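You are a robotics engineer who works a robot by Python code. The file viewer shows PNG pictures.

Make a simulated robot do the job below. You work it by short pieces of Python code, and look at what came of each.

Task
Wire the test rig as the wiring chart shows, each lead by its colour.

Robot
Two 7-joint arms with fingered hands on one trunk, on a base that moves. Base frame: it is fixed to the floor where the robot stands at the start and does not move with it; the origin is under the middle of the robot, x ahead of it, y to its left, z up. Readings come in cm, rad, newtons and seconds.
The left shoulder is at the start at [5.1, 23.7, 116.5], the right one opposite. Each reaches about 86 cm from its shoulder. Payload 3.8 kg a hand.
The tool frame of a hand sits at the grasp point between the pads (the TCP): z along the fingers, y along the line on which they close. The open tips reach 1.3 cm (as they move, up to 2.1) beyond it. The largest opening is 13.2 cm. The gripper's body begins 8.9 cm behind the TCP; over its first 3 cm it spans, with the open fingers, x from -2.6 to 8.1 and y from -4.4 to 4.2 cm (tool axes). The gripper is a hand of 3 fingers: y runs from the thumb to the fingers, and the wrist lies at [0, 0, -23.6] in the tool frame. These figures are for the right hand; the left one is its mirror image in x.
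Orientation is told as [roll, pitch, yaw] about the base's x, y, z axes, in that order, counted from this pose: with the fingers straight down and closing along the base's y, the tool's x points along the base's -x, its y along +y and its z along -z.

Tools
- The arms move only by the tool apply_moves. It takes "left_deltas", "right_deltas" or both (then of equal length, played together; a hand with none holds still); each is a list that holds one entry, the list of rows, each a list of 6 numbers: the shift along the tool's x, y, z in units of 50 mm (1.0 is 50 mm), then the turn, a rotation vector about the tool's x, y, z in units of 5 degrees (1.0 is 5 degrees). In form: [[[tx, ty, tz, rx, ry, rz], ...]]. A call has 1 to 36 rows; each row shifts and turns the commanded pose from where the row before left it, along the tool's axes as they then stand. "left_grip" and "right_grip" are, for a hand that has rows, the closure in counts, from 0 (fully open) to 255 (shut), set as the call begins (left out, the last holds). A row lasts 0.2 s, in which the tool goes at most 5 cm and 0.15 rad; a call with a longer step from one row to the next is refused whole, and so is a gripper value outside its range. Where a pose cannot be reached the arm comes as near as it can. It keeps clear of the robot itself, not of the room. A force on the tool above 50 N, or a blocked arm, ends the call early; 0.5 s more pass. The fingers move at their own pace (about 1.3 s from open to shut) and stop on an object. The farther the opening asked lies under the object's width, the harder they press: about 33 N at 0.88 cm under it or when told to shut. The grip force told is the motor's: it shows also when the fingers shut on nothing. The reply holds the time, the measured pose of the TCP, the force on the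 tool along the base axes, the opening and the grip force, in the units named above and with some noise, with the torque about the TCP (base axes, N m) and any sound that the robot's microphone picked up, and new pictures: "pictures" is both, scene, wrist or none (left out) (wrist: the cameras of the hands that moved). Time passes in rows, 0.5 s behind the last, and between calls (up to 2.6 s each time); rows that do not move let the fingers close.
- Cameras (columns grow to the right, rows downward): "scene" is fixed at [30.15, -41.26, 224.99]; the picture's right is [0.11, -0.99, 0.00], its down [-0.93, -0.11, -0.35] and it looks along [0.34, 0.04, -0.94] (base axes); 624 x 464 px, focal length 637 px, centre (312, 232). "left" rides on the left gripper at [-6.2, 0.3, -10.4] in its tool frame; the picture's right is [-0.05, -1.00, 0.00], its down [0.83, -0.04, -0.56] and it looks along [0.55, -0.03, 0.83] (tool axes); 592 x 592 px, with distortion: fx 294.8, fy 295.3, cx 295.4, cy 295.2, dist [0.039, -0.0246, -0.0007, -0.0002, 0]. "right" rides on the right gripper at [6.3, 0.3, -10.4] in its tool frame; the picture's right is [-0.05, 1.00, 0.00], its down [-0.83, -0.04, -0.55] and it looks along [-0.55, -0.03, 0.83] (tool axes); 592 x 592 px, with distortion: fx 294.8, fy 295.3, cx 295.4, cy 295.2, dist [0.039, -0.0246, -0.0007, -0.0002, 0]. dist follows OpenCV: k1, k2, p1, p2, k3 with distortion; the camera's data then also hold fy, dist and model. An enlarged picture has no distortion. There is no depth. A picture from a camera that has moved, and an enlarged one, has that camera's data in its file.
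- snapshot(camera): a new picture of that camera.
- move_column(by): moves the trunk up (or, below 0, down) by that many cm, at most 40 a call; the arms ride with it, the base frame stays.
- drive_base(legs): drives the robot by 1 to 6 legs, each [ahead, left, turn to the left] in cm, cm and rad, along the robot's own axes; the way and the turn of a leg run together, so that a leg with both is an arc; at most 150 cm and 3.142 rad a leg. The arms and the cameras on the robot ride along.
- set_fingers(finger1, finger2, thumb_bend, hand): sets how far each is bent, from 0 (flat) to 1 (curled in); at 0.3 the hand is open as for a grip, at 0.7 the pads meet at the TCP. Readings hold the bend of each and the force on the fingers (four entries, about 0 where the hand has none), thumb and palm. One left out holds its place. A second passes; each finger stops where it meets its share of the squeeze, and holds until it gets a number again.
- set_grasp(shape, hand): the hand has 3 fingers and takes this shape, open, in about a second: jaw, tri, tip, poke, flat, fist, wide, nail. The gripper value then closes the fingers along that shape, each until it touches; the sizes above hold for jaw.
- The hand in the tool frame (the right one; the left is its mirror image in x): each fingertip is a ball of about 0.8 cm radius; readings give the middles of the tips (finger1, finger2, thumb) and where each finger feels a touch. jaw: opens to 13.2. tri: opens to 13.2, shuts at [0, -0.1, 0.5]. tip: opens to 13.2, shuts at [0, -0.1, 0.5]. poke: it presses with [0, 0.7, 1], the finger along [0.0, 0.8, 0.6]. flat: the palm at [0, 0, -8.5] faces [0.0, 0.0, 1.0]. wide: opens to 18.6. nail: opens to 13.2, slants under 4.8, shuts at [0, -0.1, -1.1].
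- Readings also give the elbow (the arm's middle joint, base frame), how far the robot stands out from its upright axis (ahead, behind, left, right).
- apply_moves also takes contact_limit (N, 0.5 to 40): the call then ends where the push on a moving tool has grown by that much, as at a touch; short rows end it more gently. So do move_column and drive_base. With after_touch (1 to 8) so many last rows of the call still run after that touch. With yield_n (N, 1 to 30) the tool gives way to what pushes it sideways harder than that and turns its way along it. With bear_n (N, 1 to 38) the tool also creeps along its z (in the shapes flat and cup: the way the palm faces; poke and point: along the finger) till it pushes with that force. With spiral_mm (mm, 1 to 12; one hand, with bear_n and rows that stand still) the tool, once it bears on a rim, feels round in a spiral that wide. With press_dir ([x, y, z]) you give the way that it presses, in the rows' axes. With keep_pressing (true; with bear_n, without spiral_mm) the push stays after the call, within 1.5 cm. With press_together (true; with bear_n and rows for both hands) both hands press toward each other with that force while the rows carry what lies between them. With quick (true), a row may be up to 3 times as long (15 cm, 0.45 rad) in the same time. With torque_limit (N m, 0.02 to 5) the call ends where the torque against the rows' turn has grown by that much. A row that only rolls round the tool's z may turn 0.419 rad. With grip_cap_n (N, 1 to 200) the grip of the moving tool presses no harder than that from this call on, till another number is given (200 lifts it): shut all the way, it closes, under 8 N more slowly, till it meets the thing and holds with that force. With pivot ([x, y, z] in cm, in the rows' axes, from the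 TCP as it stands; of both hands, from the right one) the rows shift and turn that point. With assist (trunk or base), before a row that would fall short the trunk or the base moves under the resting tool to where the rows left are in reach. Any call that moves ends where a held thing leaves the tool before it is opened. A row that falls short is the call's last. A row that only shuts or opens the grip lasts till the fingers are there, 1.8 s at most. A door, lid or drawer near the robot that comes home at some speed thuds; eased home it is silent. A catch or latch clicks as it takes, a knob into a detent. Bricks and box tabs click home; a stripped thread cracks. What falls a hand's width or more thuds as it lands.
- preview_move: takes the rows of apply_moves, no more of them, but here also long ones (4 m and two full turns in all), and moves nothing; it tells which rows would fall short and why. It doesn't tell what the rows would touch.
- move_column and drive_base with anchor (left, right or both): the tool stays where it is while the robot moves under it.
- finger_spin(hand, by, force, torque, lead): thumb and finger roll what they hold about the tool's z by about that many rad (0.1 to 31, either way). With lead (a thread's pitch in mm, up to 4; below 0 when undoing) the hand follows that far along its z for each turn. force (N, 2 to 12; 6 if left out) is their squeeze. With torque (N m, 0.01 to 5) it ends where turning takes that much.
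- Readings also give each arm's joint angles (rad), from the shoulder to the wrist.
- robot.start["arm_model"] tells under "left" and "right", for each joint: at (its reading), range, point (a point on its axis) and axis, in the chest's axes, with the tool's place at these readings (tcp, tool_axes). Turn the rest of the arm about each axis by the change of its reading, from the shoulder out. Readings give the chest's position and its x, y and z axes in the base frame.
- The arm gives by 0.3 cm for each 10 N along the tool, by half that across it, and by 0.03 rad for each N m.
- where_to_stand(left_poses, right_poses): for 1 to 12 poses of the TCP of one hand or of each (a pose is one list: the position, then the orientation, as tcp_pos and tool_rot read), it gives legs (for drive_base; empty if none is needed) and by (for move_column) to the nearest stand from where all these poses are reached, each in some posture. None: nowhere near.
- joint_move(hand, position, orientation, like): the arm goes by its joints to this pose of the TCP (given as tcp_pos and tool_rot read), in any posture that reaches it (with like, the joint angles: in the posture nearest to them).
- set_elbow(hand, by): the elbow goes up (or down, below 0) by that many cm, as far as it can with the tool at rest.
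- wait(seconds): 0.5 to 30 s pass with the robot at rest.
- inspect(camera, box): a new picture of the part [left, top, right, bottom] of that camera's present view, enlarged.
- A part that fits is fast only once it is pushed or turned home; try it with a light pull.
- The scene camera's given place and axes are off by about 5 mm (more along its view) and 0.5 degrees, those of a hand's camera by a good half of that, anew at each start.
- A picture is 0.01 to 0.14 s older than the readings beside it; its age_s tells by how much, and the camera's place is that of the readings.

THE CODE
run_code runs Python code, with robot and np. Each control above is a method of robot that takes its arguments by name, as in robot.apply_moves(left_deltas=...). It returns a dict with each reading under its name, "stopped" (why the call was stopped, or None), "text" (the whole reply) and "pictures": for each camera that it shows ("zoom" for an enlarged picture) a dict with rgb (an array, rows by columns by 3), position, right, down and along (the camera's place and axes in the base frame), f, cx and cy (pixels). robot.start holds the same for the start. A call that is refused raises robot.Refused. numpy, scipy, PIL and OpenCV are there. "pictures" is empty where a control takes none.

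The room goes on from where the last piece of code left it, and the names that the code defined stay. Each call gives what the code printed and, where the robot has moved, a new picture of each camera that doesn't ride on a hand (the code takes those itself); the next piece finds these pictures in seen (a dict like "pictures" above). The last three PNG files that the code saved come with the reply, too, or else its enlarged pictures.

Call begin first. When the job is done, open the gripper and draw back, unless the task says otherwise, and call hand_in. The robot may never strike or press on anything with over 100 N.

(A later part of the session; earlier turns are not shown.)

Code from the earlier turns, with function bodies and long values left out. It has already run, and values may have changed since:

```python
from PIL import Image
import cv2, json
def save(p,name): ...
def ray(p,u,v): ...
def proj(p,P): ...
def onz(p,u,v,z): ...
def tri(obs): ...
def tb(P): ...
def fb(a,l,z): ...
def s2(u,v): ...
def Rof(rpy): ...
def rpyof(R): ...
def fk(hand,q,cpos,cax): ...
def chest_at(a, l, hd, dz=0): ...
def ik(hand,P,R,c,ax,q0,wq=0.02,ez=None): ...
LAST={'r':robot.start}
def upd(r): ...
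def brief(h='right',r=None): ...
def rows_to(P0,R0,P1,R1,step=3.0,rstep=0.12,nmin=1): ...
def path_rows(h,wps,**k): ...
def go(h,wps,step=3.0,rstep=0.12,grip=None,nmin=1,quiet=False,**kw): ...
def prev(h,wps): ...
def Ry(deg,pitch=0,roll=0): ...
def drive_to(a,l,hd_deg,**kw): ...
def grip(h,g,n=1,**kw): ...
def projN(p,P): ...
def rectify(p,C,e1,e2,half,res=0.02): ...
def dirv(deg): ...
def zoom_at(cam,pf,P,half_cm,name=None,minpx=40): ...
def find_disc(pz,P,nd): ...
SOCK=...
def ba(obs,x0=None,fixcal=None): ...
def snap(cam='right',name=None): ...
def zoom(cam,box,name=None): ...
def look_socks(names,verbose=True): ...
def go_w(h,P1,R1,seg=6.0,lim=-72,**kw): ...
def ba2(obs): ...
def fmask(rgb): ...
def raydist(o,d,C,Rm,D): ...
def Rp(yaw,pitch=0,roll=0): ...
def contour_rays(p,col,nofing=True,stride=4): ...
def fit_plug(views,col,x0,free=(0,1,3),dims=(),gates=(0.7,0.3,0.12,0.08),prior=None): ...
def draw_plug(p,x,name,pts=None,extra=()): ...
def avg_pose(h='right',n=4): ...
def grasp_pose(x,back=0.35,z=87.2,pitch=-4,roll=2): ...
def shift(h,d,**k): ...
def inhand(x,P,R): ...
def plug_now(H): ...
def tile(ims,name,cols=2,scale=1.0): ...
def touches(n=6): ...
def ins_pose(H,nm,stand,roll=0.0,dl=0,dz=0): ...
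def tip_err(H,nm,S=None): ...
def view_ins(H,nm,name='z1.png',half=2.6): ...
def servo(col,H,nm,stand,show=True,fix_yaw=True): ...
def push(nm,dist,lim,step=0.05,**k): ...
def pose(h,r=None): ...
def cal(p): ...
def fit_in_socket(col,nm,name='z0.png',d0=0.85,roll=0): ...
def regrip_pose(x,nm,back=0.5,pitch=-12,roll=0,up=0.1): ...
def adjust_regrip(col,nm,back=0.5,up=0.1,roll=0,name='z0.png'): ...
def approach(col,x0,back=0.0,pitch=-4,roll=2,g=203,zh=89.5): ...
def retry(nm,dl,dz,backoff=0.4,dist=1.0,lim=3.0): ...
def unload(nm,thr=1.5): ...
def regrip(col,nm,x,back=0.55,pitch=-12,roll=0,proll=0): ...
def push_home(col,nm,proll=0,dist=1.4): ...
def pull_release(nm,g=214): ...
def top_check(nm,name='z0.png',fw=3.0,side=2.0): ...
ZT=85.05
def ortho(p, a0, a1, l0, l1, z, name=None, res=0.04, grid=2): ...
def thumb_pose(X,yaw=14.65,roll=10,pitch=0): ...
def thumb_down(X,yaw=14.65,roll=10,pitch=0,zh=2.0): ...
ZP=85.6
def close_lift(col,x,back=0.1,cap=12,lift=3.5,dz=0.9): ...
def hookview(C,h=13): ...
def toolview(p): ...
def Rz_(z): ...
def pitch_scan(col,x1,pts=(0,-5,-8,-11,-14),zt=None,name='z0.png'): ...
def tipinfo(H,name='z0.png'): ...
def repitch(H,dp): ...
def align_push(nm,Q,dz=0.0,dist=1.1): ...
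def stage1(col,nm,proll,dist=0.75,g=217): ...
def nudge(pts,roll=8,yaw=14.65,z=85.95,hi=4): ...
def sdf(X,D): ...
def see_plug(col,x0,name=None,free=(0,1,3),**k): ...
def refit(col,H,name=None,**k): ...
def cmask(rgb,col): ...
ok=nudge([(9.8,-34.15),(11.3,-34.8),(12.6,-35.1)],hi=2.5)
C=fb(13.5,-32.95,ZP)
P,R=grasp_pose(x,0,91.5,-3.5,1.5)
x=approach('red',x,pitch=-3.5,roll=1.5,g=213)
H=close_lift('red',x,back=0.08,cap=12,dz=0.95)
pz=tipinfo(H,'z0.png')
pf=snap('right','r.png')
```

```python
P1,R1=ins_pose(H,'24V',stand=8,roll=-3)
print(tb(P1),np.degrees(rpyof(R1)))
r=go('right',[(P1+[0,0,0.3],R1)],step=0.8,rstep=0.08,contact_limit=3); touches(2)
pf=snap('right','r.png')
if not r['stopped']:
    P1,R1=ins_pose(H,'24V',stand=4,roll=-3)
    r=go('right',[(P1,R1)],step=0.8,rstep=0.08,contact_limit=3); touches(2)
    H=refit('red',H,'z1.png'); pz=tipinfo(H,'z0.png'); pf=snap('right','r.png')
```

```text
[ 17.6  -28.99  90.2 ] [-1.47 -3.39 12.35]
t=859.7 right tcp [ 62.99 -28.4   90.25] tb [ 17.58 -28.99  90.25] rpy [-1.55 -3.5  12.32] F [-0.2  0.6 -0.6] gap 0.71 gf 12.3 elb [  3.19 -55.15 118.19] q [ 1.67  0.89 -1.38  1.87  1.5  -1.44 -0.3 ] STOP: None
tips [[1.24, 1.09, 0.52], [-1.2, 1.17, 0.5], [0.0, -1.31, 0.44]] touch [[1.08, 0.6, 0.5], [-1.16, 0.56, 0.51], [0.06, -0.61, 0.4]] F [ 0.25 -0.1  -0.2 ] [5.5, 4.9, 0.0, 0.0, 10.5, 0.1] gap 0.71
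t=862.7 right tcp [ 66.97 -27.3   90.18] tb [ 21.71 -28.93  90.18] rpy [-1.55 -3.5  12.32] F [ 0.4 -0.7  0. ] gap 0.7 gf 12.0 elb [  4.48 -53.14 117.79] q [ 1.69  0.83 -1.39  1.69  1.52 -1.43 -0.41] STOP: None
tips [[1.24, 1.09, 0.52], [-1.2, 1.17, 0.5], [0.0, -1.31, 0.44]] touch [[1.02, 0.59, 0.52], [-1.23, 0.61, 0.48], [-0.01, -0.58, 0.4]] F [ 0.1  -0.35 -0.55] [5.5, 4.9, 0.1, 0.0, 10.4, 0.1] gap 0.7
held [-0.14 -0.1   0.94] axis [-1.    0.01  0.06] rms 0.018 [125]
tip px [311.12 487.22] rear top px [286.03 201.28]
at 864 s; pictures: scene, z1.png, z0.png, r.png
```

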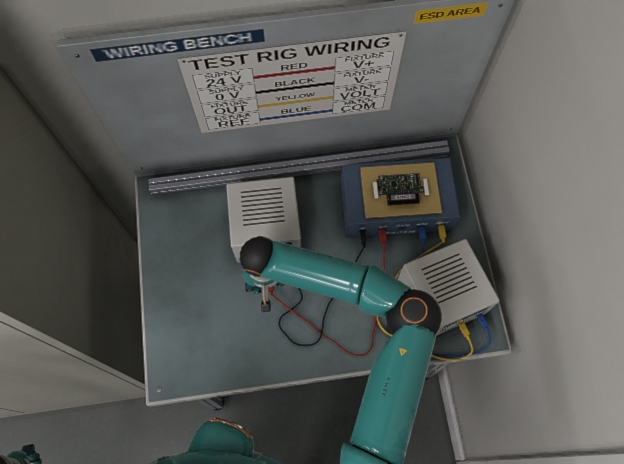

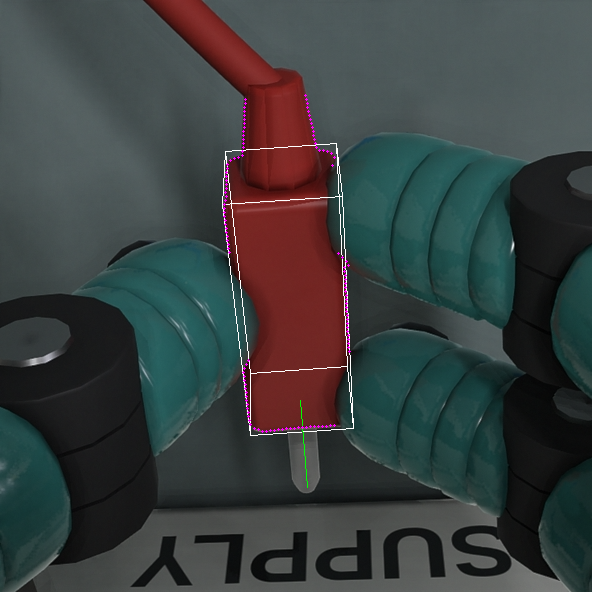

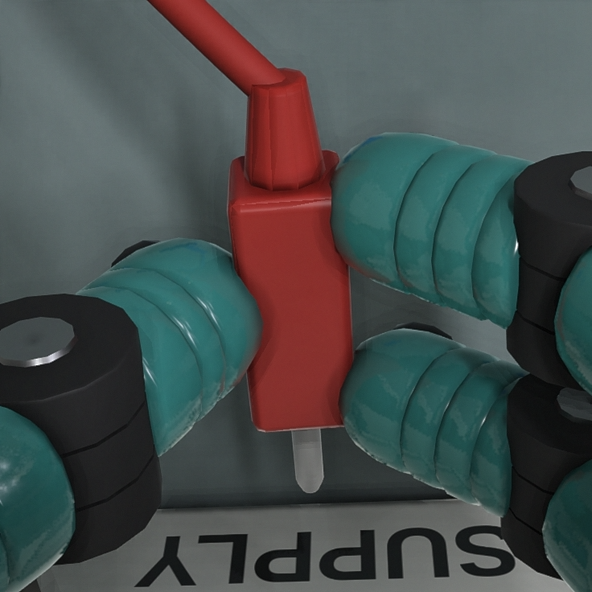

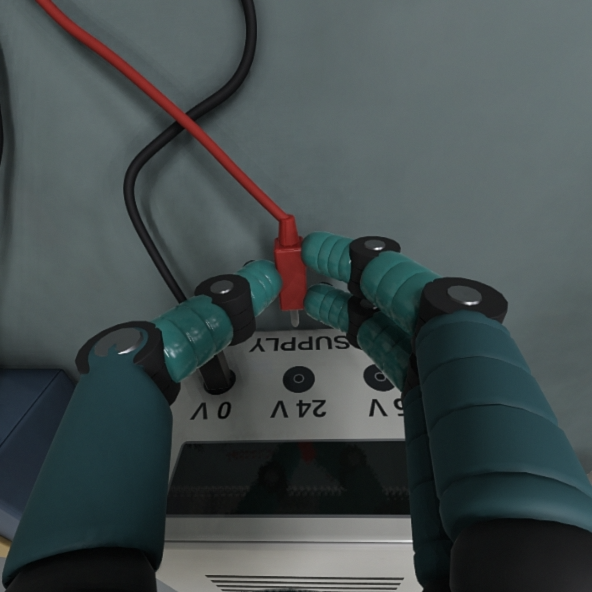

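```python
P1,R1=ins_pose(H,'24V',stand=1.3,roll=-4)
r=go('right',[(P1,R1)],step=0.5,rstep=0.05,contact_limit=2.5); touches(2)
Q=look_socks(['24V'])
pz=view_ins(H,'24V','z0.png'); pf=snap('right','r.png')
```

```text
t=865.3 right tcp [ 69.59 -26.84  90.13] tb [ 24.36 -29.15  90.13] rpy [-2.52 -3.27 12.78] F [-0.3 -0.3 -0.5] gap 0.82 gf 11.8 elb [  5.21 -51.8  117.58] q [ 1.7   0.77 -1.39  1.55  1.52 -1.45 -0.5 ] STOP: None
tips [[1.24, 1.09, 0.52], [-1.2, 1.17, 0.5], [-0.04, -1.21, 0.4]] touch [[1.15, 0.58, 0.54], [-1.2, 0.58, 0.5], [-0.03, -0.66, 0.4]] F [ 0.35 -0.7   0.  ] [5.9, 5.2, 0.0, 0.0, 11.2, 0.1] gap 0.82
   24V [ 73.87 -26.04  89.37] d [ 0.01 -0.06  0.09] 0.898 0.007
tip px [296.11 268.35] sock px [300.5  372.08] err [-1.24  0.03 -0.05] 0.2843837015839661 0.047439058778060254
at 866 s; pictures: scene, z0.png, r.png
```

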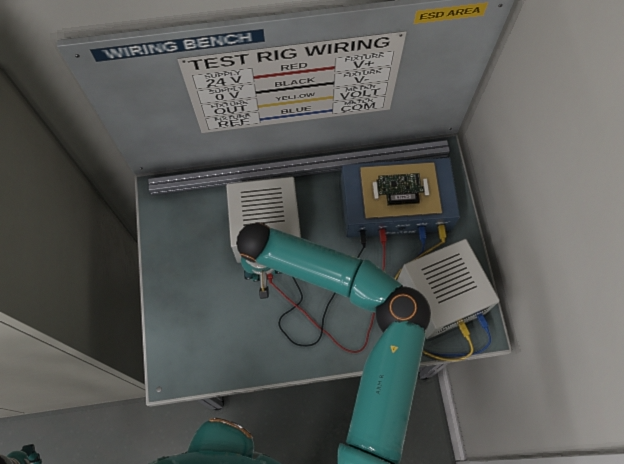

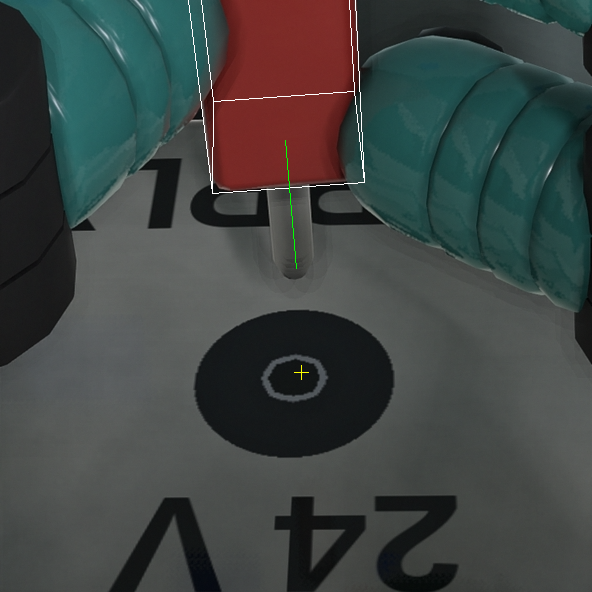

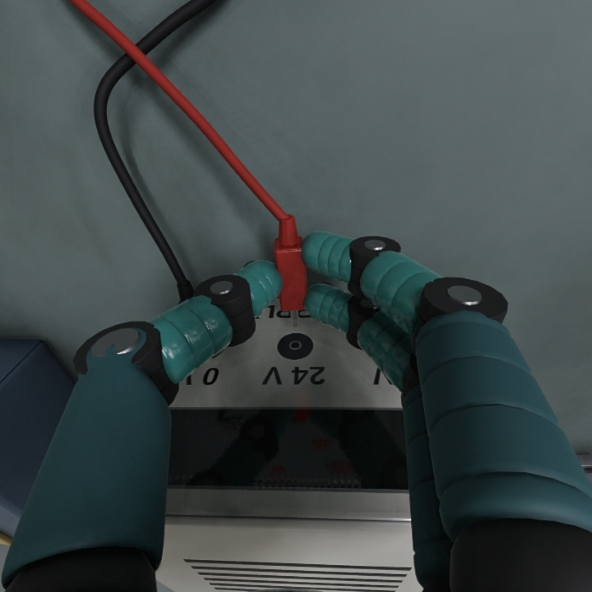

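```python
align_push('24V',Q['24V'],dz=-0.05)
print(tip_err(H,'24V',Q['24V']))
```

```text
[-1.24  0.09 -0.14]
tip px [298.9  304.09] sock px [300.36 334.91] err [-0.46  0.02  0.09] 0.30036706456690254 0.04588197954680576
moved 0.91 F(n,l,z) [-1.51  0.14 -1.2 ] ff [6.1, 5.4, 0.0, 0.0, 11.1, 0.0] gap 0.83  []
tip px [298.79 346.76] sock px [296.89 298.46] err [ 0.49 -0.01  0.1 ] 0.4421495048648385 0.09320365572380176
[[1.1, 0.52, 0.36], [-1.16, 0.58, 0.51], [-0.03, -0.62, 0.38]]
(array([0.49, 0.05, 0.  ]), np.float64(0.4421495048648385), np.float64(0.09320365572380176))
at 872 s; pictures: scene, z0.png, z1.png
```

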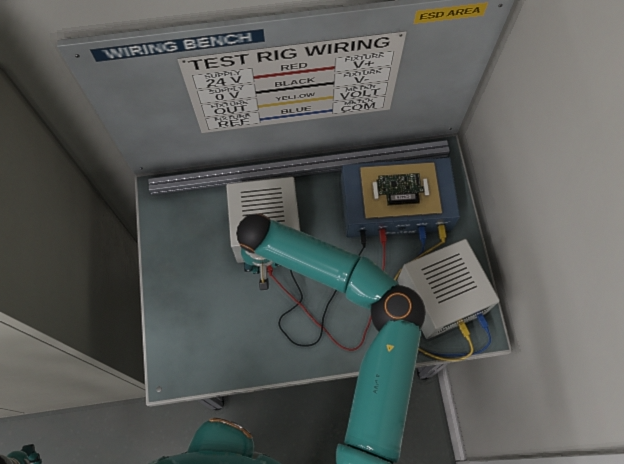

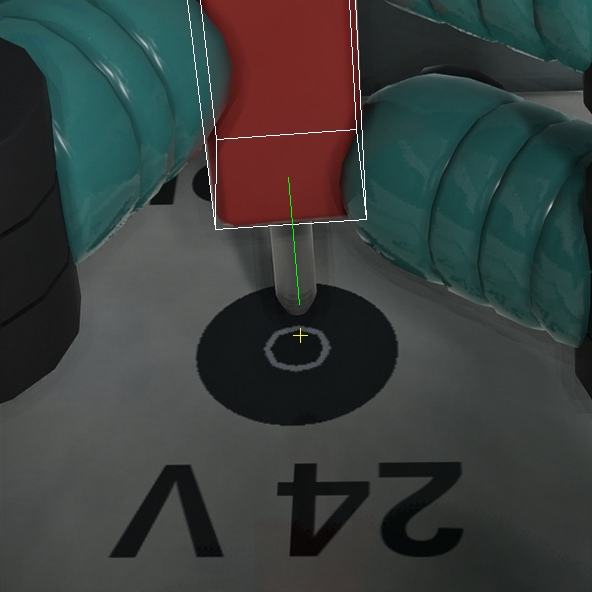

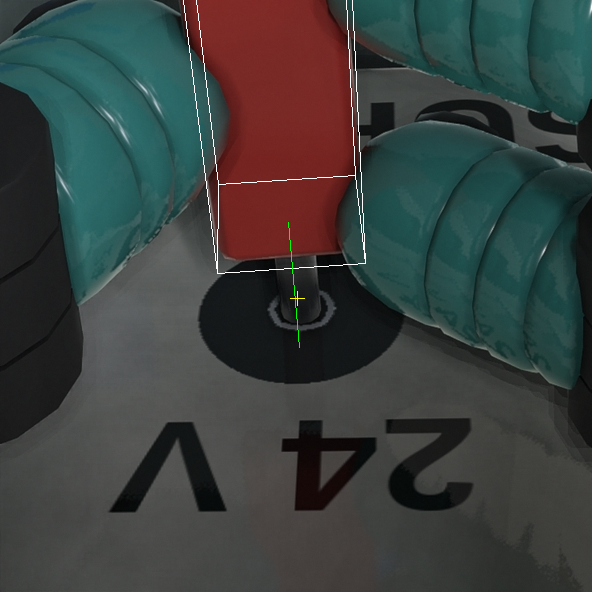

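```python
shift('right',[0,0,-0.12],step=0.1,quiet=True); r=upd(robot.wait(seconds=0.5)); print(r['right_wrist_force'])
r=push('24V',0.6,7.0); print(r.get('right_touch')); print(tip_err(H,'24V'))
pz=view_ins(H,'24V','z0.png',half=3.3)
```

```text
[-2.1, 0.0, 0.0]
moved 0.39 F(n,l,z) [-4.79  0.59 -0.1 ] ff [5.9, 5.7, 0.0, 0.1, 11.2, 0.1] gap 0.84  []
[[1.1, 0.5, 0.36], [-1.19, 0.58, 0.55], [0.0, -0.74, 0.46]]
(array([ 0.85, -0.15,  0.08]), np.float64(0.6042478824228326), np.float64(0.1968629988059696))
tip px [291.99 350.53] sock px [300.15 283.95] err [ 0.9  -0.13  0.1 ] 0.4310361908395475 0.20698625410022878
at 876 s; pictures: scene, z0.png
```

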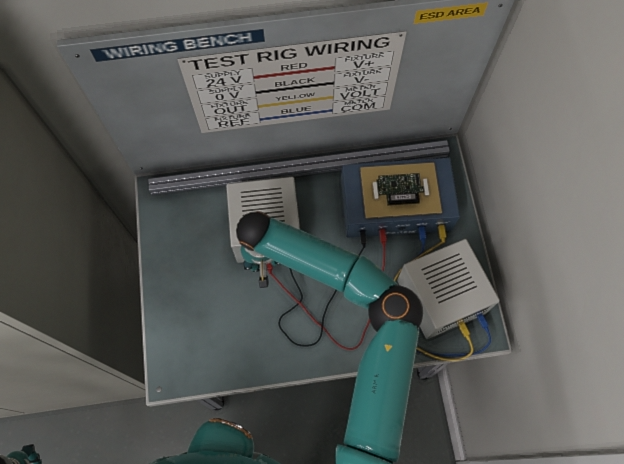

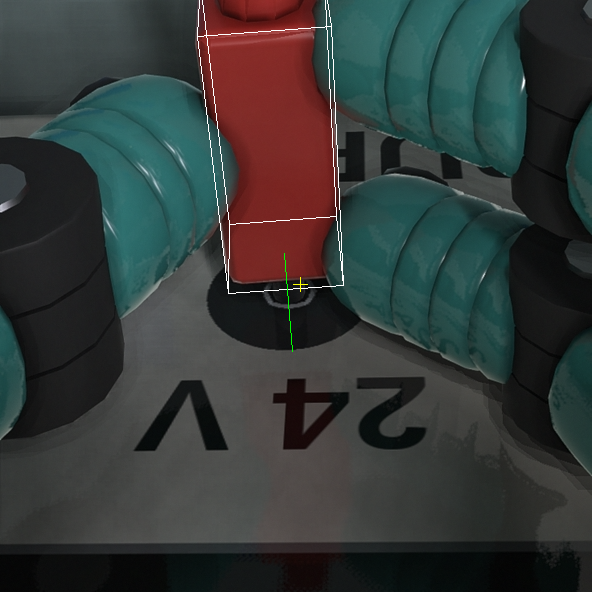

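```python
unload('24V')
grip('right',217,n=2)
x,pz=fit_in_socket('red','24V','z0.png',roll=-4,d0=0.8); P,R=pose('right'); print(x,R.T@(x[:3]-P)); pf=snap('right','r.png')
```

```text
unloaded F -0.2
grip 217 gap 1.79 gf 0.0 tips [[1.17, 1.67, 0.57], [-1.25, 1.67, 0.45], [-0.01, -1.97, 0.49]] bend [0.64, 0.64, 0.65] ff [0.1, 0.0, 0.1, 0.1, 0.1, 0.1] None
plug [ 71.86 -26.53  89.28  14.11   0.    -4.  ] tb [ 26.63 -29.42  89.28] rms 0.017 [193]
depth 0.84 lat -0.09 yaw 1.1
[ 71.86 -26.53  89.28  14.11   0.    -4.  ] [-0.05 -0.07  0.99]
at 882 s; pictures: scene, z0.png, r.png
```

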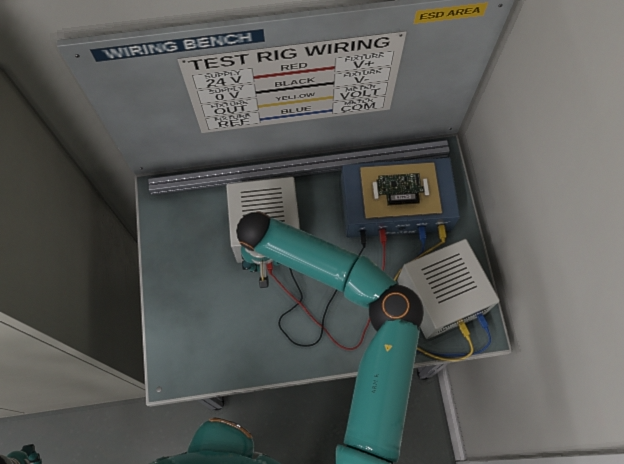

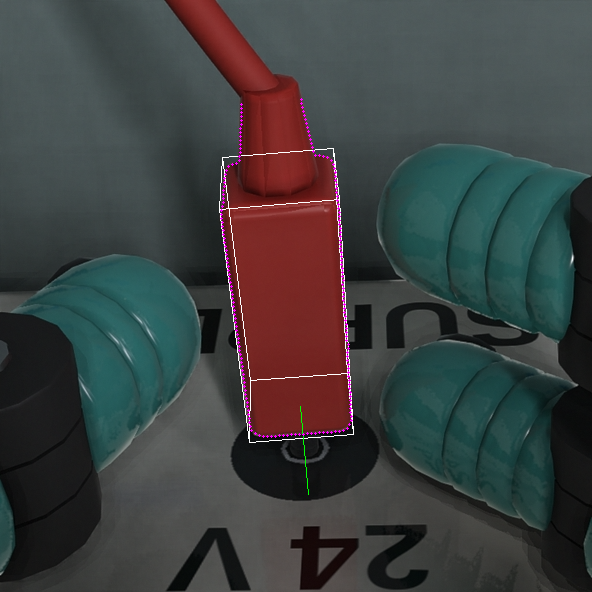

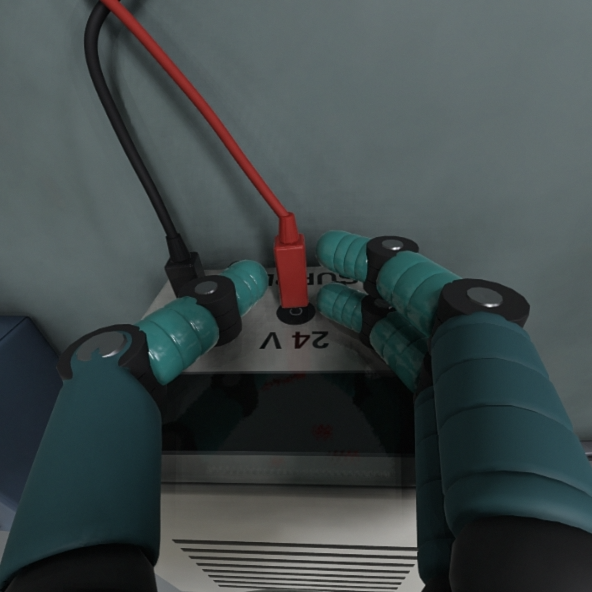

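```python
ok=regrip('red','24V',x,back=0.55,pitch=-11,roll=-4,proll=-4); print(ok)
brief('right'); print(LAST['r'].get('right_touch'),LAST['r']['right_finger forces'])
pf=snap('right','r.png')
```

```text
None
plug [ 71.75 -26.51  89.28  13.9    0.    -4.  ] tb [ 26.53 -29.38  89.28] rms 0.022 [179]
depth 0.74 lat -0.04 yaw 0.9
adj [-0.07  0.01  0.11]
True
t=883.7 right tcp [ 71.21 -26.56  89.74] tb [ 26.   -29.29  89.74] rpy [ -3.72 -10.66  12.89] F [0.7 0.3 0.2] gap 1.79 gf 0.1 elb [  5.09 -52.01 117.68] q [ 1.7   0.78 -1.42  1.61  1.4  -1.38 -0.43] STOP: None
None [0.0, 0.0, 0.0, 0.0, 0.0, 0.1]
at 884 s; pictures: scene, z0.png, r.png
```

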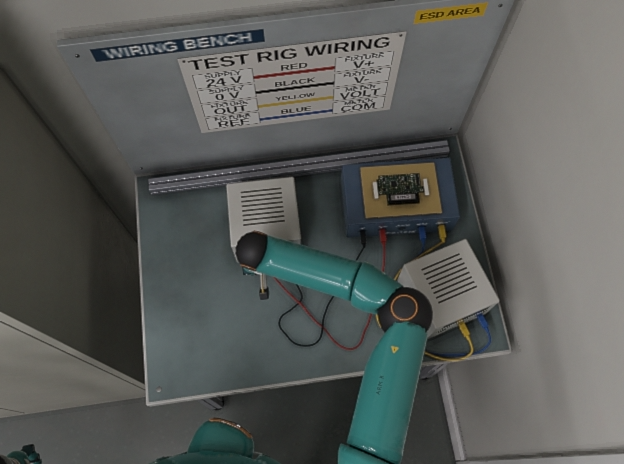

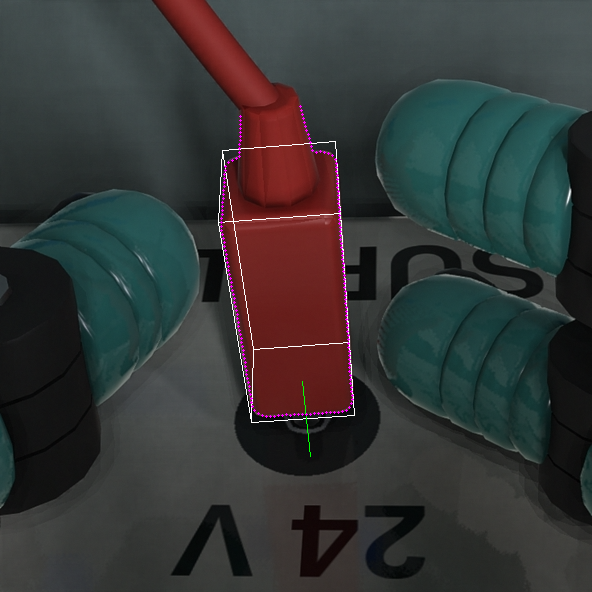

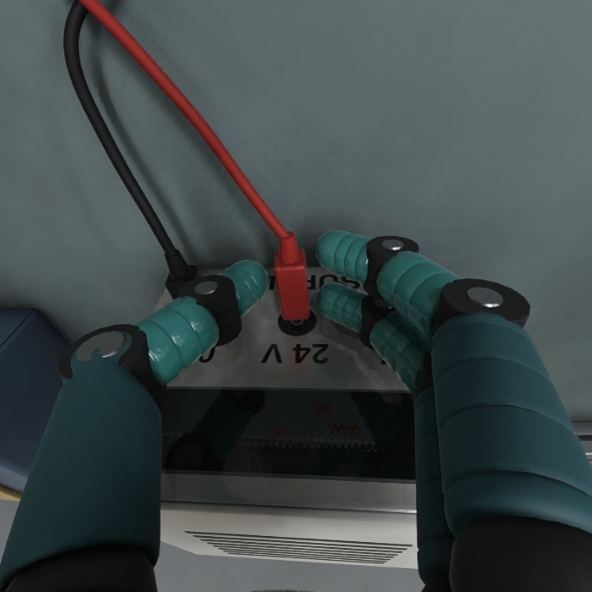

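```python
r=push_home('red','24V',proll=-4)
pf=snap('right','r.png')
```

```text
grip 255 gap 0.78 gf 13.7 tips [[1.18, 1.21, 0.47], [-1.2, 1.31, 0.47], [0.02, -1.21, 0.41]] bend [0.68, 0.67, 0.68] ff [4.2, 4.1, 0.0, 0.0, 8.3, 0.1] None
[[1.11, 0.55, 0.51], [-1.18, 0.79, 0.53], [-0.05, -0.65, 0.38]] [0.1, 0.1, 0.4]
moved 0.59 F(n,l,z) [-4.65  0.77  0.2 ] ff [6.3, 6.9, 0.0, 0.1, 13.1, 0.0] gap 0.76 stopped in row 18 (right hand): the forc ['heard: snap']
[[1.07, 0.52, 0.54], [-1.18, 0.69, 0.47], [0.02, -0.48, 0.43]]
plug [ 72.38 -26.34  89.28  13.3    0.    -4.  ] tb [ 27.18 -29.37  89.28] rms 0.018 [103]
depth 1.4 lat -0.02 yaw 0.3
at 889 s; pictures: scene, z1.png, r.png
```

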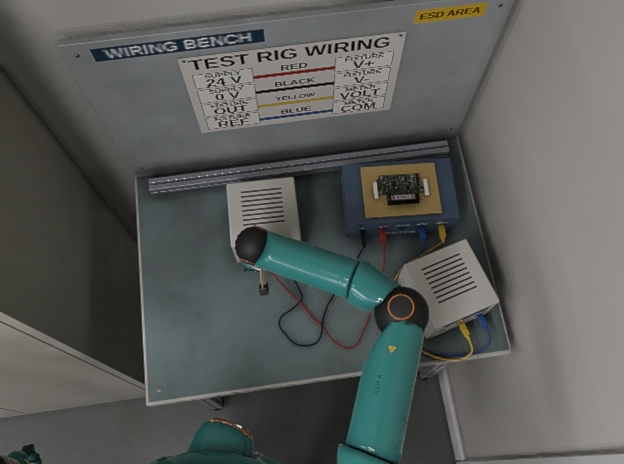

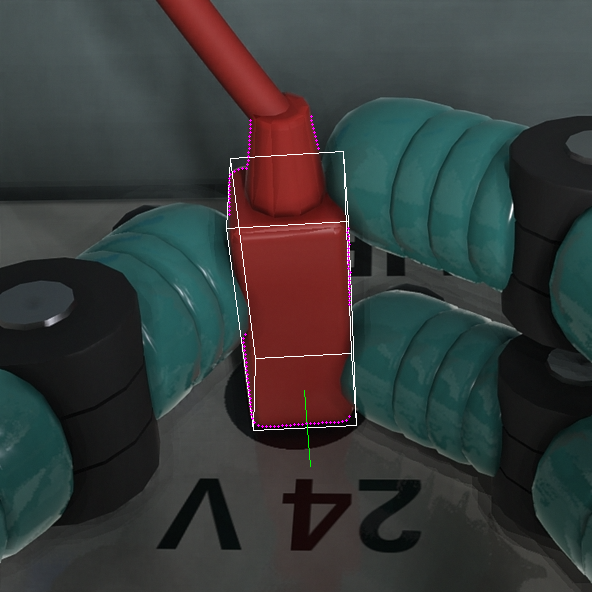

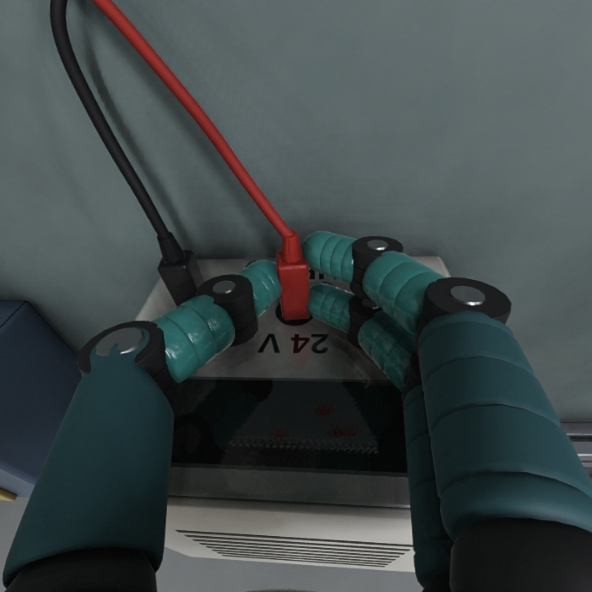

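```python
r=pull_release('24V',g=217); print(r['stopped'])
pz=top_check('24V',fw=2.0,side=-2.0)
pf=snap('right','r.png')
pz=zoom_at('right',pf,(SOCK['24V'][0]+SOCK['0V'][0])/2-1*dirv(13),6,'z0.png')
```

```text
unloaded F 0.5
pull F 1.4 []
grip 217 gap 1.95 gf 0.1 tips [[1.23, 1.85, 0.49], [-1.2, 1.76, 0.57], [0.03, -1.9, 0.38]] bend [0.64, 0.64, 0.64] ff [0.0, 0.1, 0.1, 0.1, 0.0, 0.1] None
t=896.4 right tcp [ 71.55 -26.65  92.45] tb [ 26.3  -29.46  92.45] rpy [ -3.95 -10.77  13.12] F [ 0.2  0.4 -0.2] gap 1.95 gf 0.1 elb [  4.71 -51.92 118.98] q [ 1.74  0.8  -1.39  1.61  1.43 -1.43 -0.45] STOP: None
None
t=903.0 right tcp [ 76.26 -27.73 102.58] tb [ 30.59 -31.7  102.58] rpy [-0.06 -0.11 12.72] F [ 0.  -0.1  0.5] gap 1.95 gf 0.1 elb [  5.96 -48.22 122.82] q [ 1.87  0.71 -1.28  1.11  1.69 -1.67 -0.84] STOP: None
at 904 s; pictures: scene, r.png, z0.png
```

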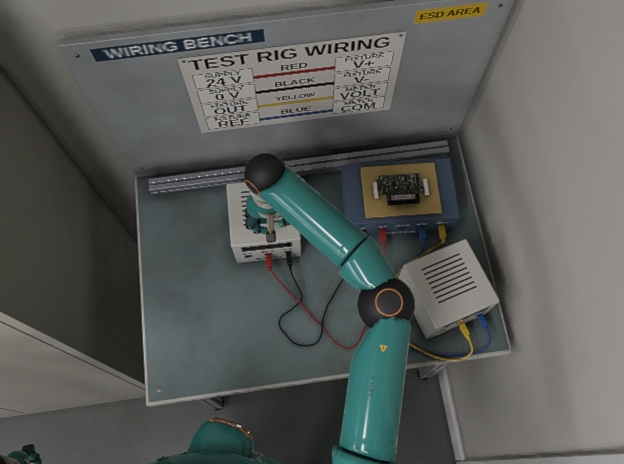

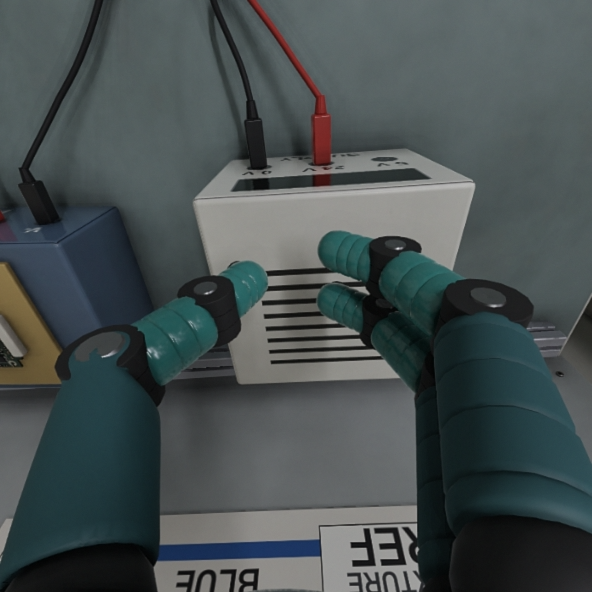

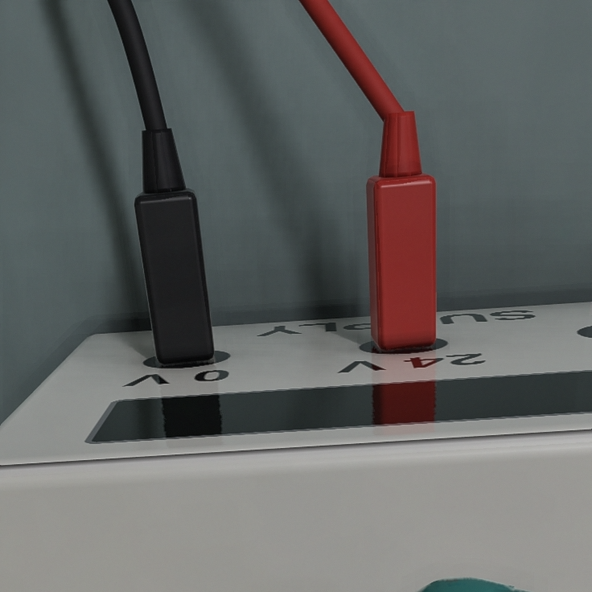

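```python
r=go('right',[(fb(24,-33,108),Ry(13,0,0))],step=2,contact_limit=4,grip=0)
ok=go_w('right',fb(20,-45,107),Ry(0,-10,0),contact_limit=4)
upd(robot.wait(seconds=0.5))
pf=snap('right','r.png')
mid=(SOCK['V-'][0]+SOCK['OUT'][0])/2
pz=zoom_at('right',pf,mid,13,'z0.png')
print({k:(np.round(tb(v[0]),1),round(v[1],1)) for k,v in SOCK.items()})
```

```text
t=907.4 right tcp [ 70.16 -30.59 108.02] tb [ 23.96 -32.92 108.02] rpy [ 0.06 -0.11 13.12] F [ 0.4 -0.5 -1.2] gap 13.11 gf 0.0 elb [  2.94 -53.44 125.83] q [ 1.92  0.91 -1.23  1.45  1.8  -1.75 -0.67] STOP: None
t=913.8 right tcp [ 69.52 -43.26 106.77] tb [ 20.14 -45.02 106.77] rpy [ 0.   -9.91  0.11] F [ 0.8 -0.1  0.5] gap 13.11 gf 0.1 elb [ -6.22 -63.66 125.35] q [ 1.8   1.32 -1.2   1.82  1.7  -1.62 -0.51] STOP: None
{'5V': (array([ 28.8, -24.9,  89.3]), np.float64(13.0)), '24V': (array([ 28.7, -29.4,  89.3]), np.float64(13.0)), '0V': (array([ 28.6, -33.9,  89.3]), np.float64(13.0)), 'V-': (array([ 31.2, -51.1,  89.3]), np.float64(10.9)), 'V+': (array([ 30.9, -55.6,  89.3]), np.float64(10.9)), 'AUX': (array([ 30.6, -60.1,  89.3]), np.float64(10.9)), 'REF': (array([ 30.3, -64.6,  89.3]), np.float64(10.9)), 'OUT': (array([ 30. , -69.1,  89.3]), np.float64(10.9)), 'AMP': (array([  6.4, -64.2,  89.2]), np.float64(29.7)), 'VOLT': (array([  7.5, -68.5,  89.2]), np.float64(29.7)), 'COM': (array([  8.7, -72.9,  89.2]), np.float64(29.7))}
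at 914 s; pictures: scene, r.png, z0.png
```

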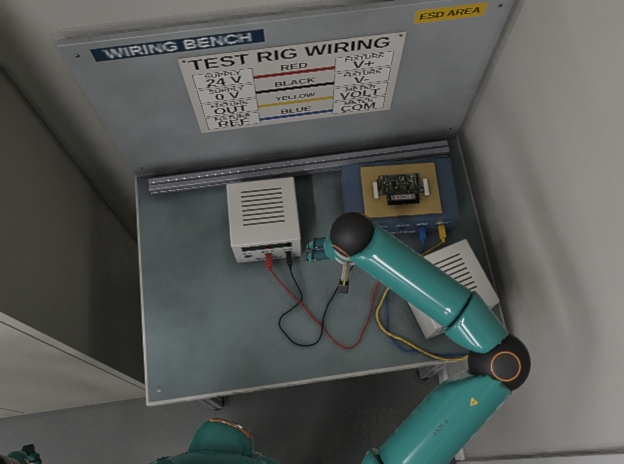

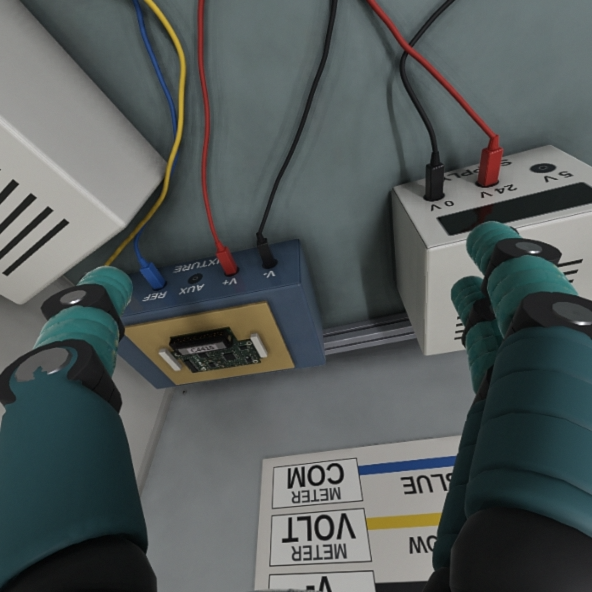

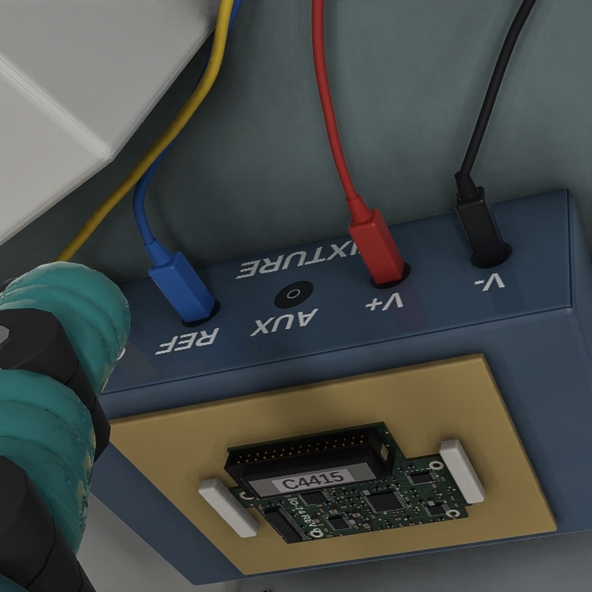

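```python
P1=fb(12,-12,110); R1=Ry(20,0,0)
prev('right',[(P1,R1)])
ok=go_w('right',P1,R1,contact_limit=4)
upd(robot.wait(seconds=1.0))
p1=zoom('scene',[335,195,465,275],'z0.png')
p2=zoom('scene',[410,285,510,365],'z1.png')
p3=zoom('scene',[170,20,420,145],'z2.png')
```

```text
every row is in reach
right fingertips at the last pose, as now bent (base frame): [[49.6, -6.8, 109.5], [51.9, -6.0, 109.5], [55.8, -20.4, 109.6]]
t=930.5 right tcp [ 53.48 -13.48 110.01] tb [ 12.15 -12.15 110.01] rpy [-0.23 -0.17 20.17] F [ 0.2 -0.1 -0.5] gap 13.11 gf 0.0 elb [  6.04 -40.87 128.88] q [ 2.09  0.53 -1.18  1.61  1.9  -1.71 -0.21] STOP: None
at 932 s; pictures: scene, z0.png, z1.png, z2.png
```

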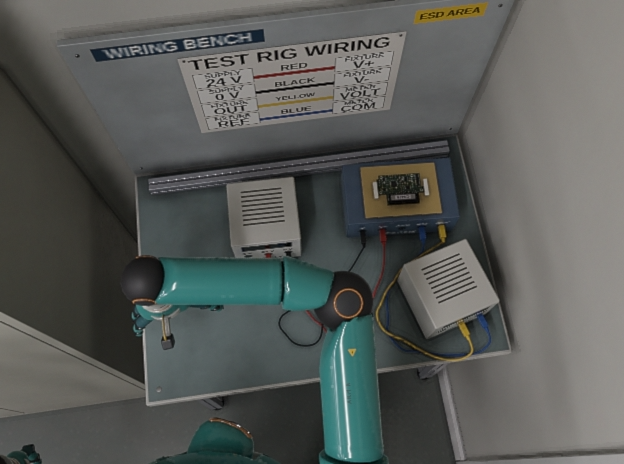

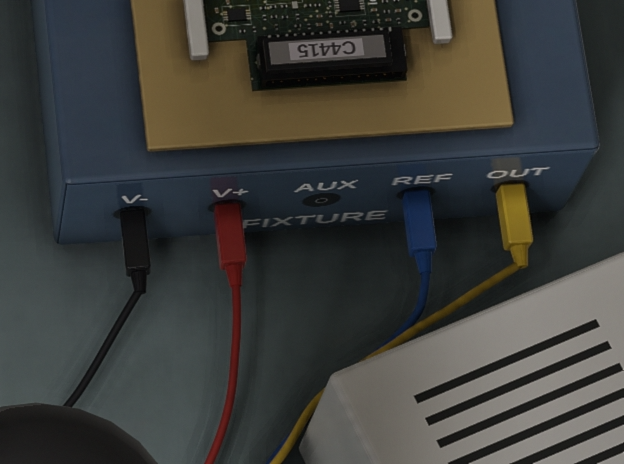

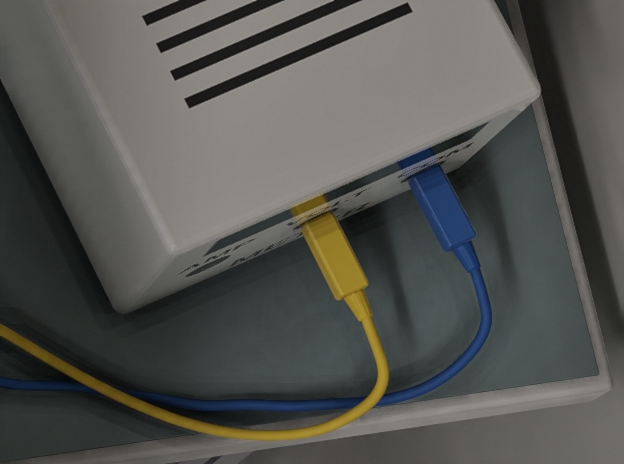

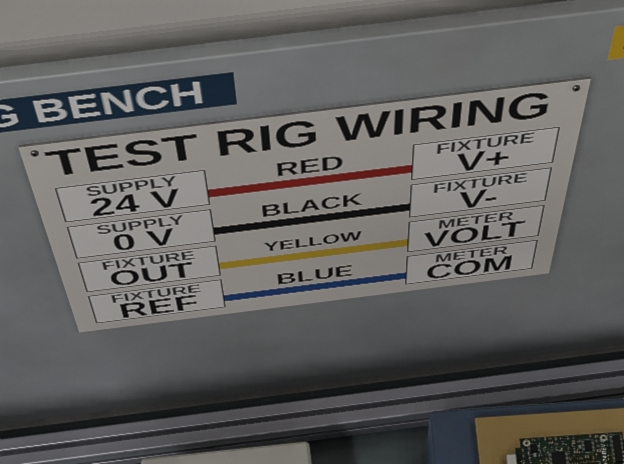

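```python
P1=fb(-2,-25,110); R1=Ry(14,0,0)
prev('right',[(P1,R1)])
ok=go_w('right',P1,R1,contact_limit=4)
r=upd(robot.wait(seconds=2.0)); print(r['right_finger_gap'],r['left_finger_gap'],r['right_wrist_force'],r['left_wrist_force'])
p1=zoom('scene',[215,215,335,305],'z0.png')
s=snap('scene')
a=robot.start['pictures']['scene']['rgb']; b=s['rgb']
im=np.vstack([a[140:400,120:530],b[140:400,120:530]])
Image.fromarray(cv2.resize(im,None,fx=2,fy=2,interpolation=cv2.INTER_CUBIC)).save('z1.png')
```

```text
every row is in reach
right fingertips at the last pose, as now bent (base frame): [[40.0, -22.5, 109.5], [42.4, -21.9, 109.5], [44.8, -36.6, 109.6]]
t=941.3 right tcp [ 42.84 -29.68 109.79] tb [ -2.24 -25.13 109.79] rpy [-0.06  0.11 13.87] F [0.6 0.8 0.1] gap 13.11 gf 0.0 elb [  0.47 -54.62 130.44] q [ 2.06  1.   -1.04  2.34  2.14 -1.62  0.18] STOP: None
13.11 2.87 [-0.4, -0.9, 0.1] [0.2, 0.0, 0.2]
at 943 s; pictures: scene, z0.png, z1.png
```

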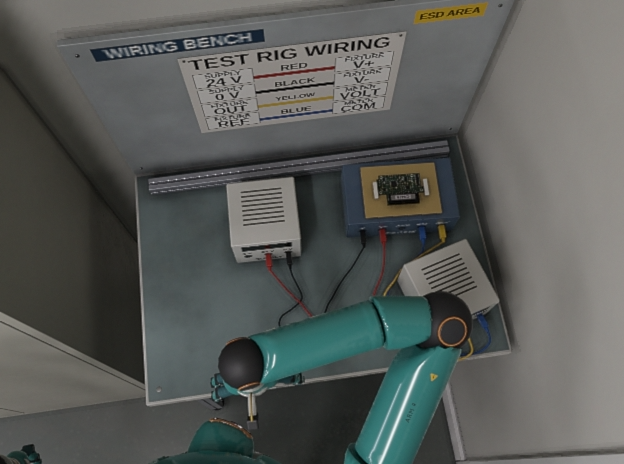

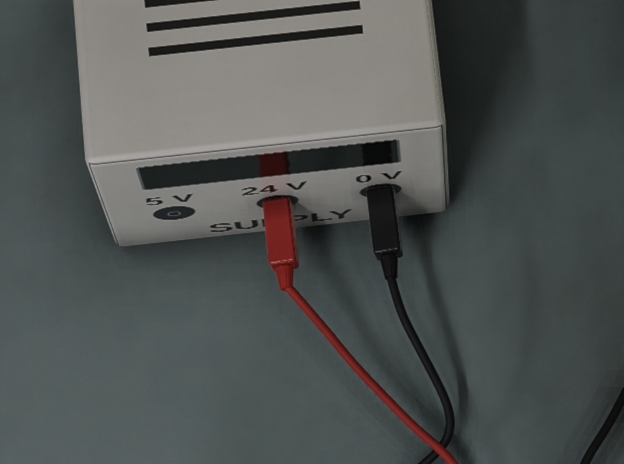

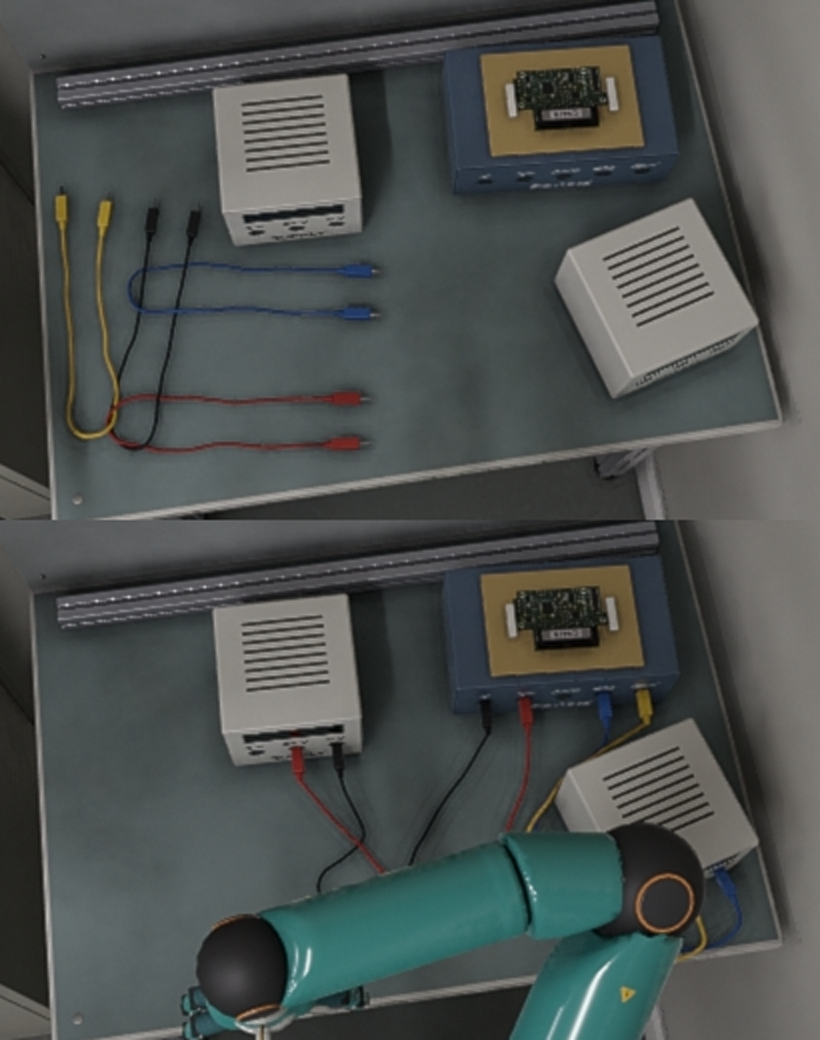

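```python
brief('left'); pf=snap('left','z0.png')
p=zoom('scene',[0,364,134,464],'z1.png')
r=LAST['r']; print({k:v for k,v in r.items() if 'chest' in k or 'base' in k or 'stand' in k})
```

```text
t=943.3 left tcp [22.26 20.2  72.  ] tb [-9.53 28.33 72.  ] rpy [ -0.06  -0.11 108.23] F [0.2 0.  0.2] gap 2.87 gf 0.0 elb [-13.27  40.37 122.36] q [ 0.72  1.89 -1.78  2.36 -2.64  0.53  1.46] STOP: None
{'stands out': [38.7, 28.0, 62.6, 44.0], 'chest position': [17.23, -25.03, 115.94], 'chest axes': [[0.9604, 0.1356, -0.2434], [-0.1398, 0.9902, 0.0], [0.241, 0.034, 0.9699]]}
at 943 s; pictures: z0.png, z1.png
```

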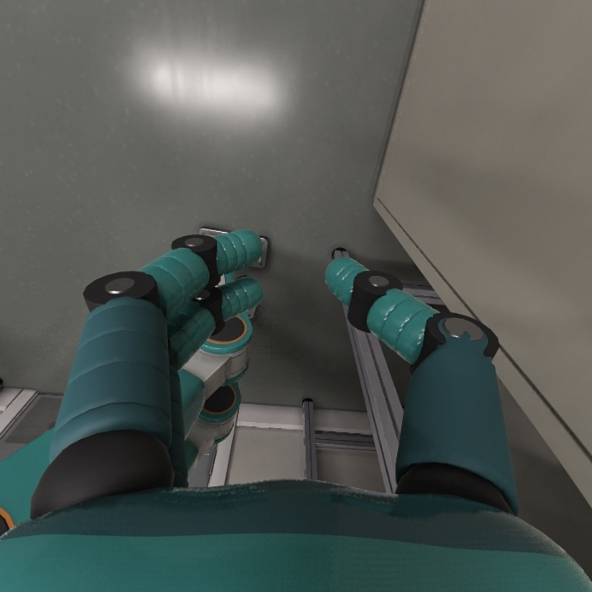

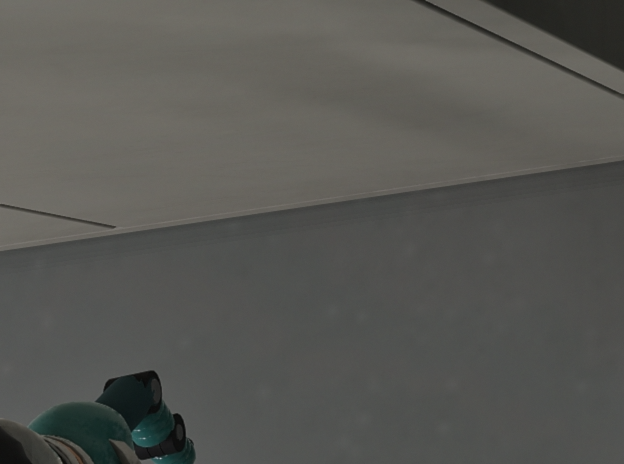

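```python
r=grip('left',0,n=3); print(r['left_wrist_force'])
r=upd(robot.wait(seconds=2.0)); print([l for l in r['text'].split('\n') if 'heard' in l])
p=zoom('scene',[215,150,515,372],'z0.png')
```

```text
grip 0 gap 13.07 gf 0.1 tips [[-1.22, 7.39, 0.45], [1.2, 7.44, 0.46], [0.03, -7.46, 0.35]] bend [0.3, 0.3, 0.31] ff [0.1, 0.0, 0.1, 0.0, 0.0, 0.0] None
[0.5, -1.1, 0.2]
[]
at 947 s; pictures: scene, z0.png
```

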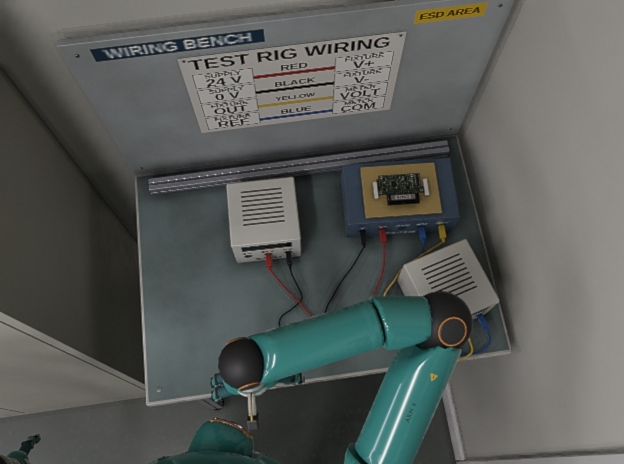

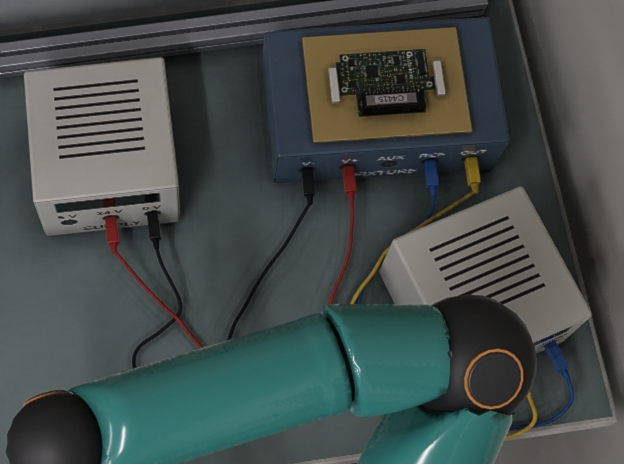

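Request:
hand_in()

```text
Handed in.
```

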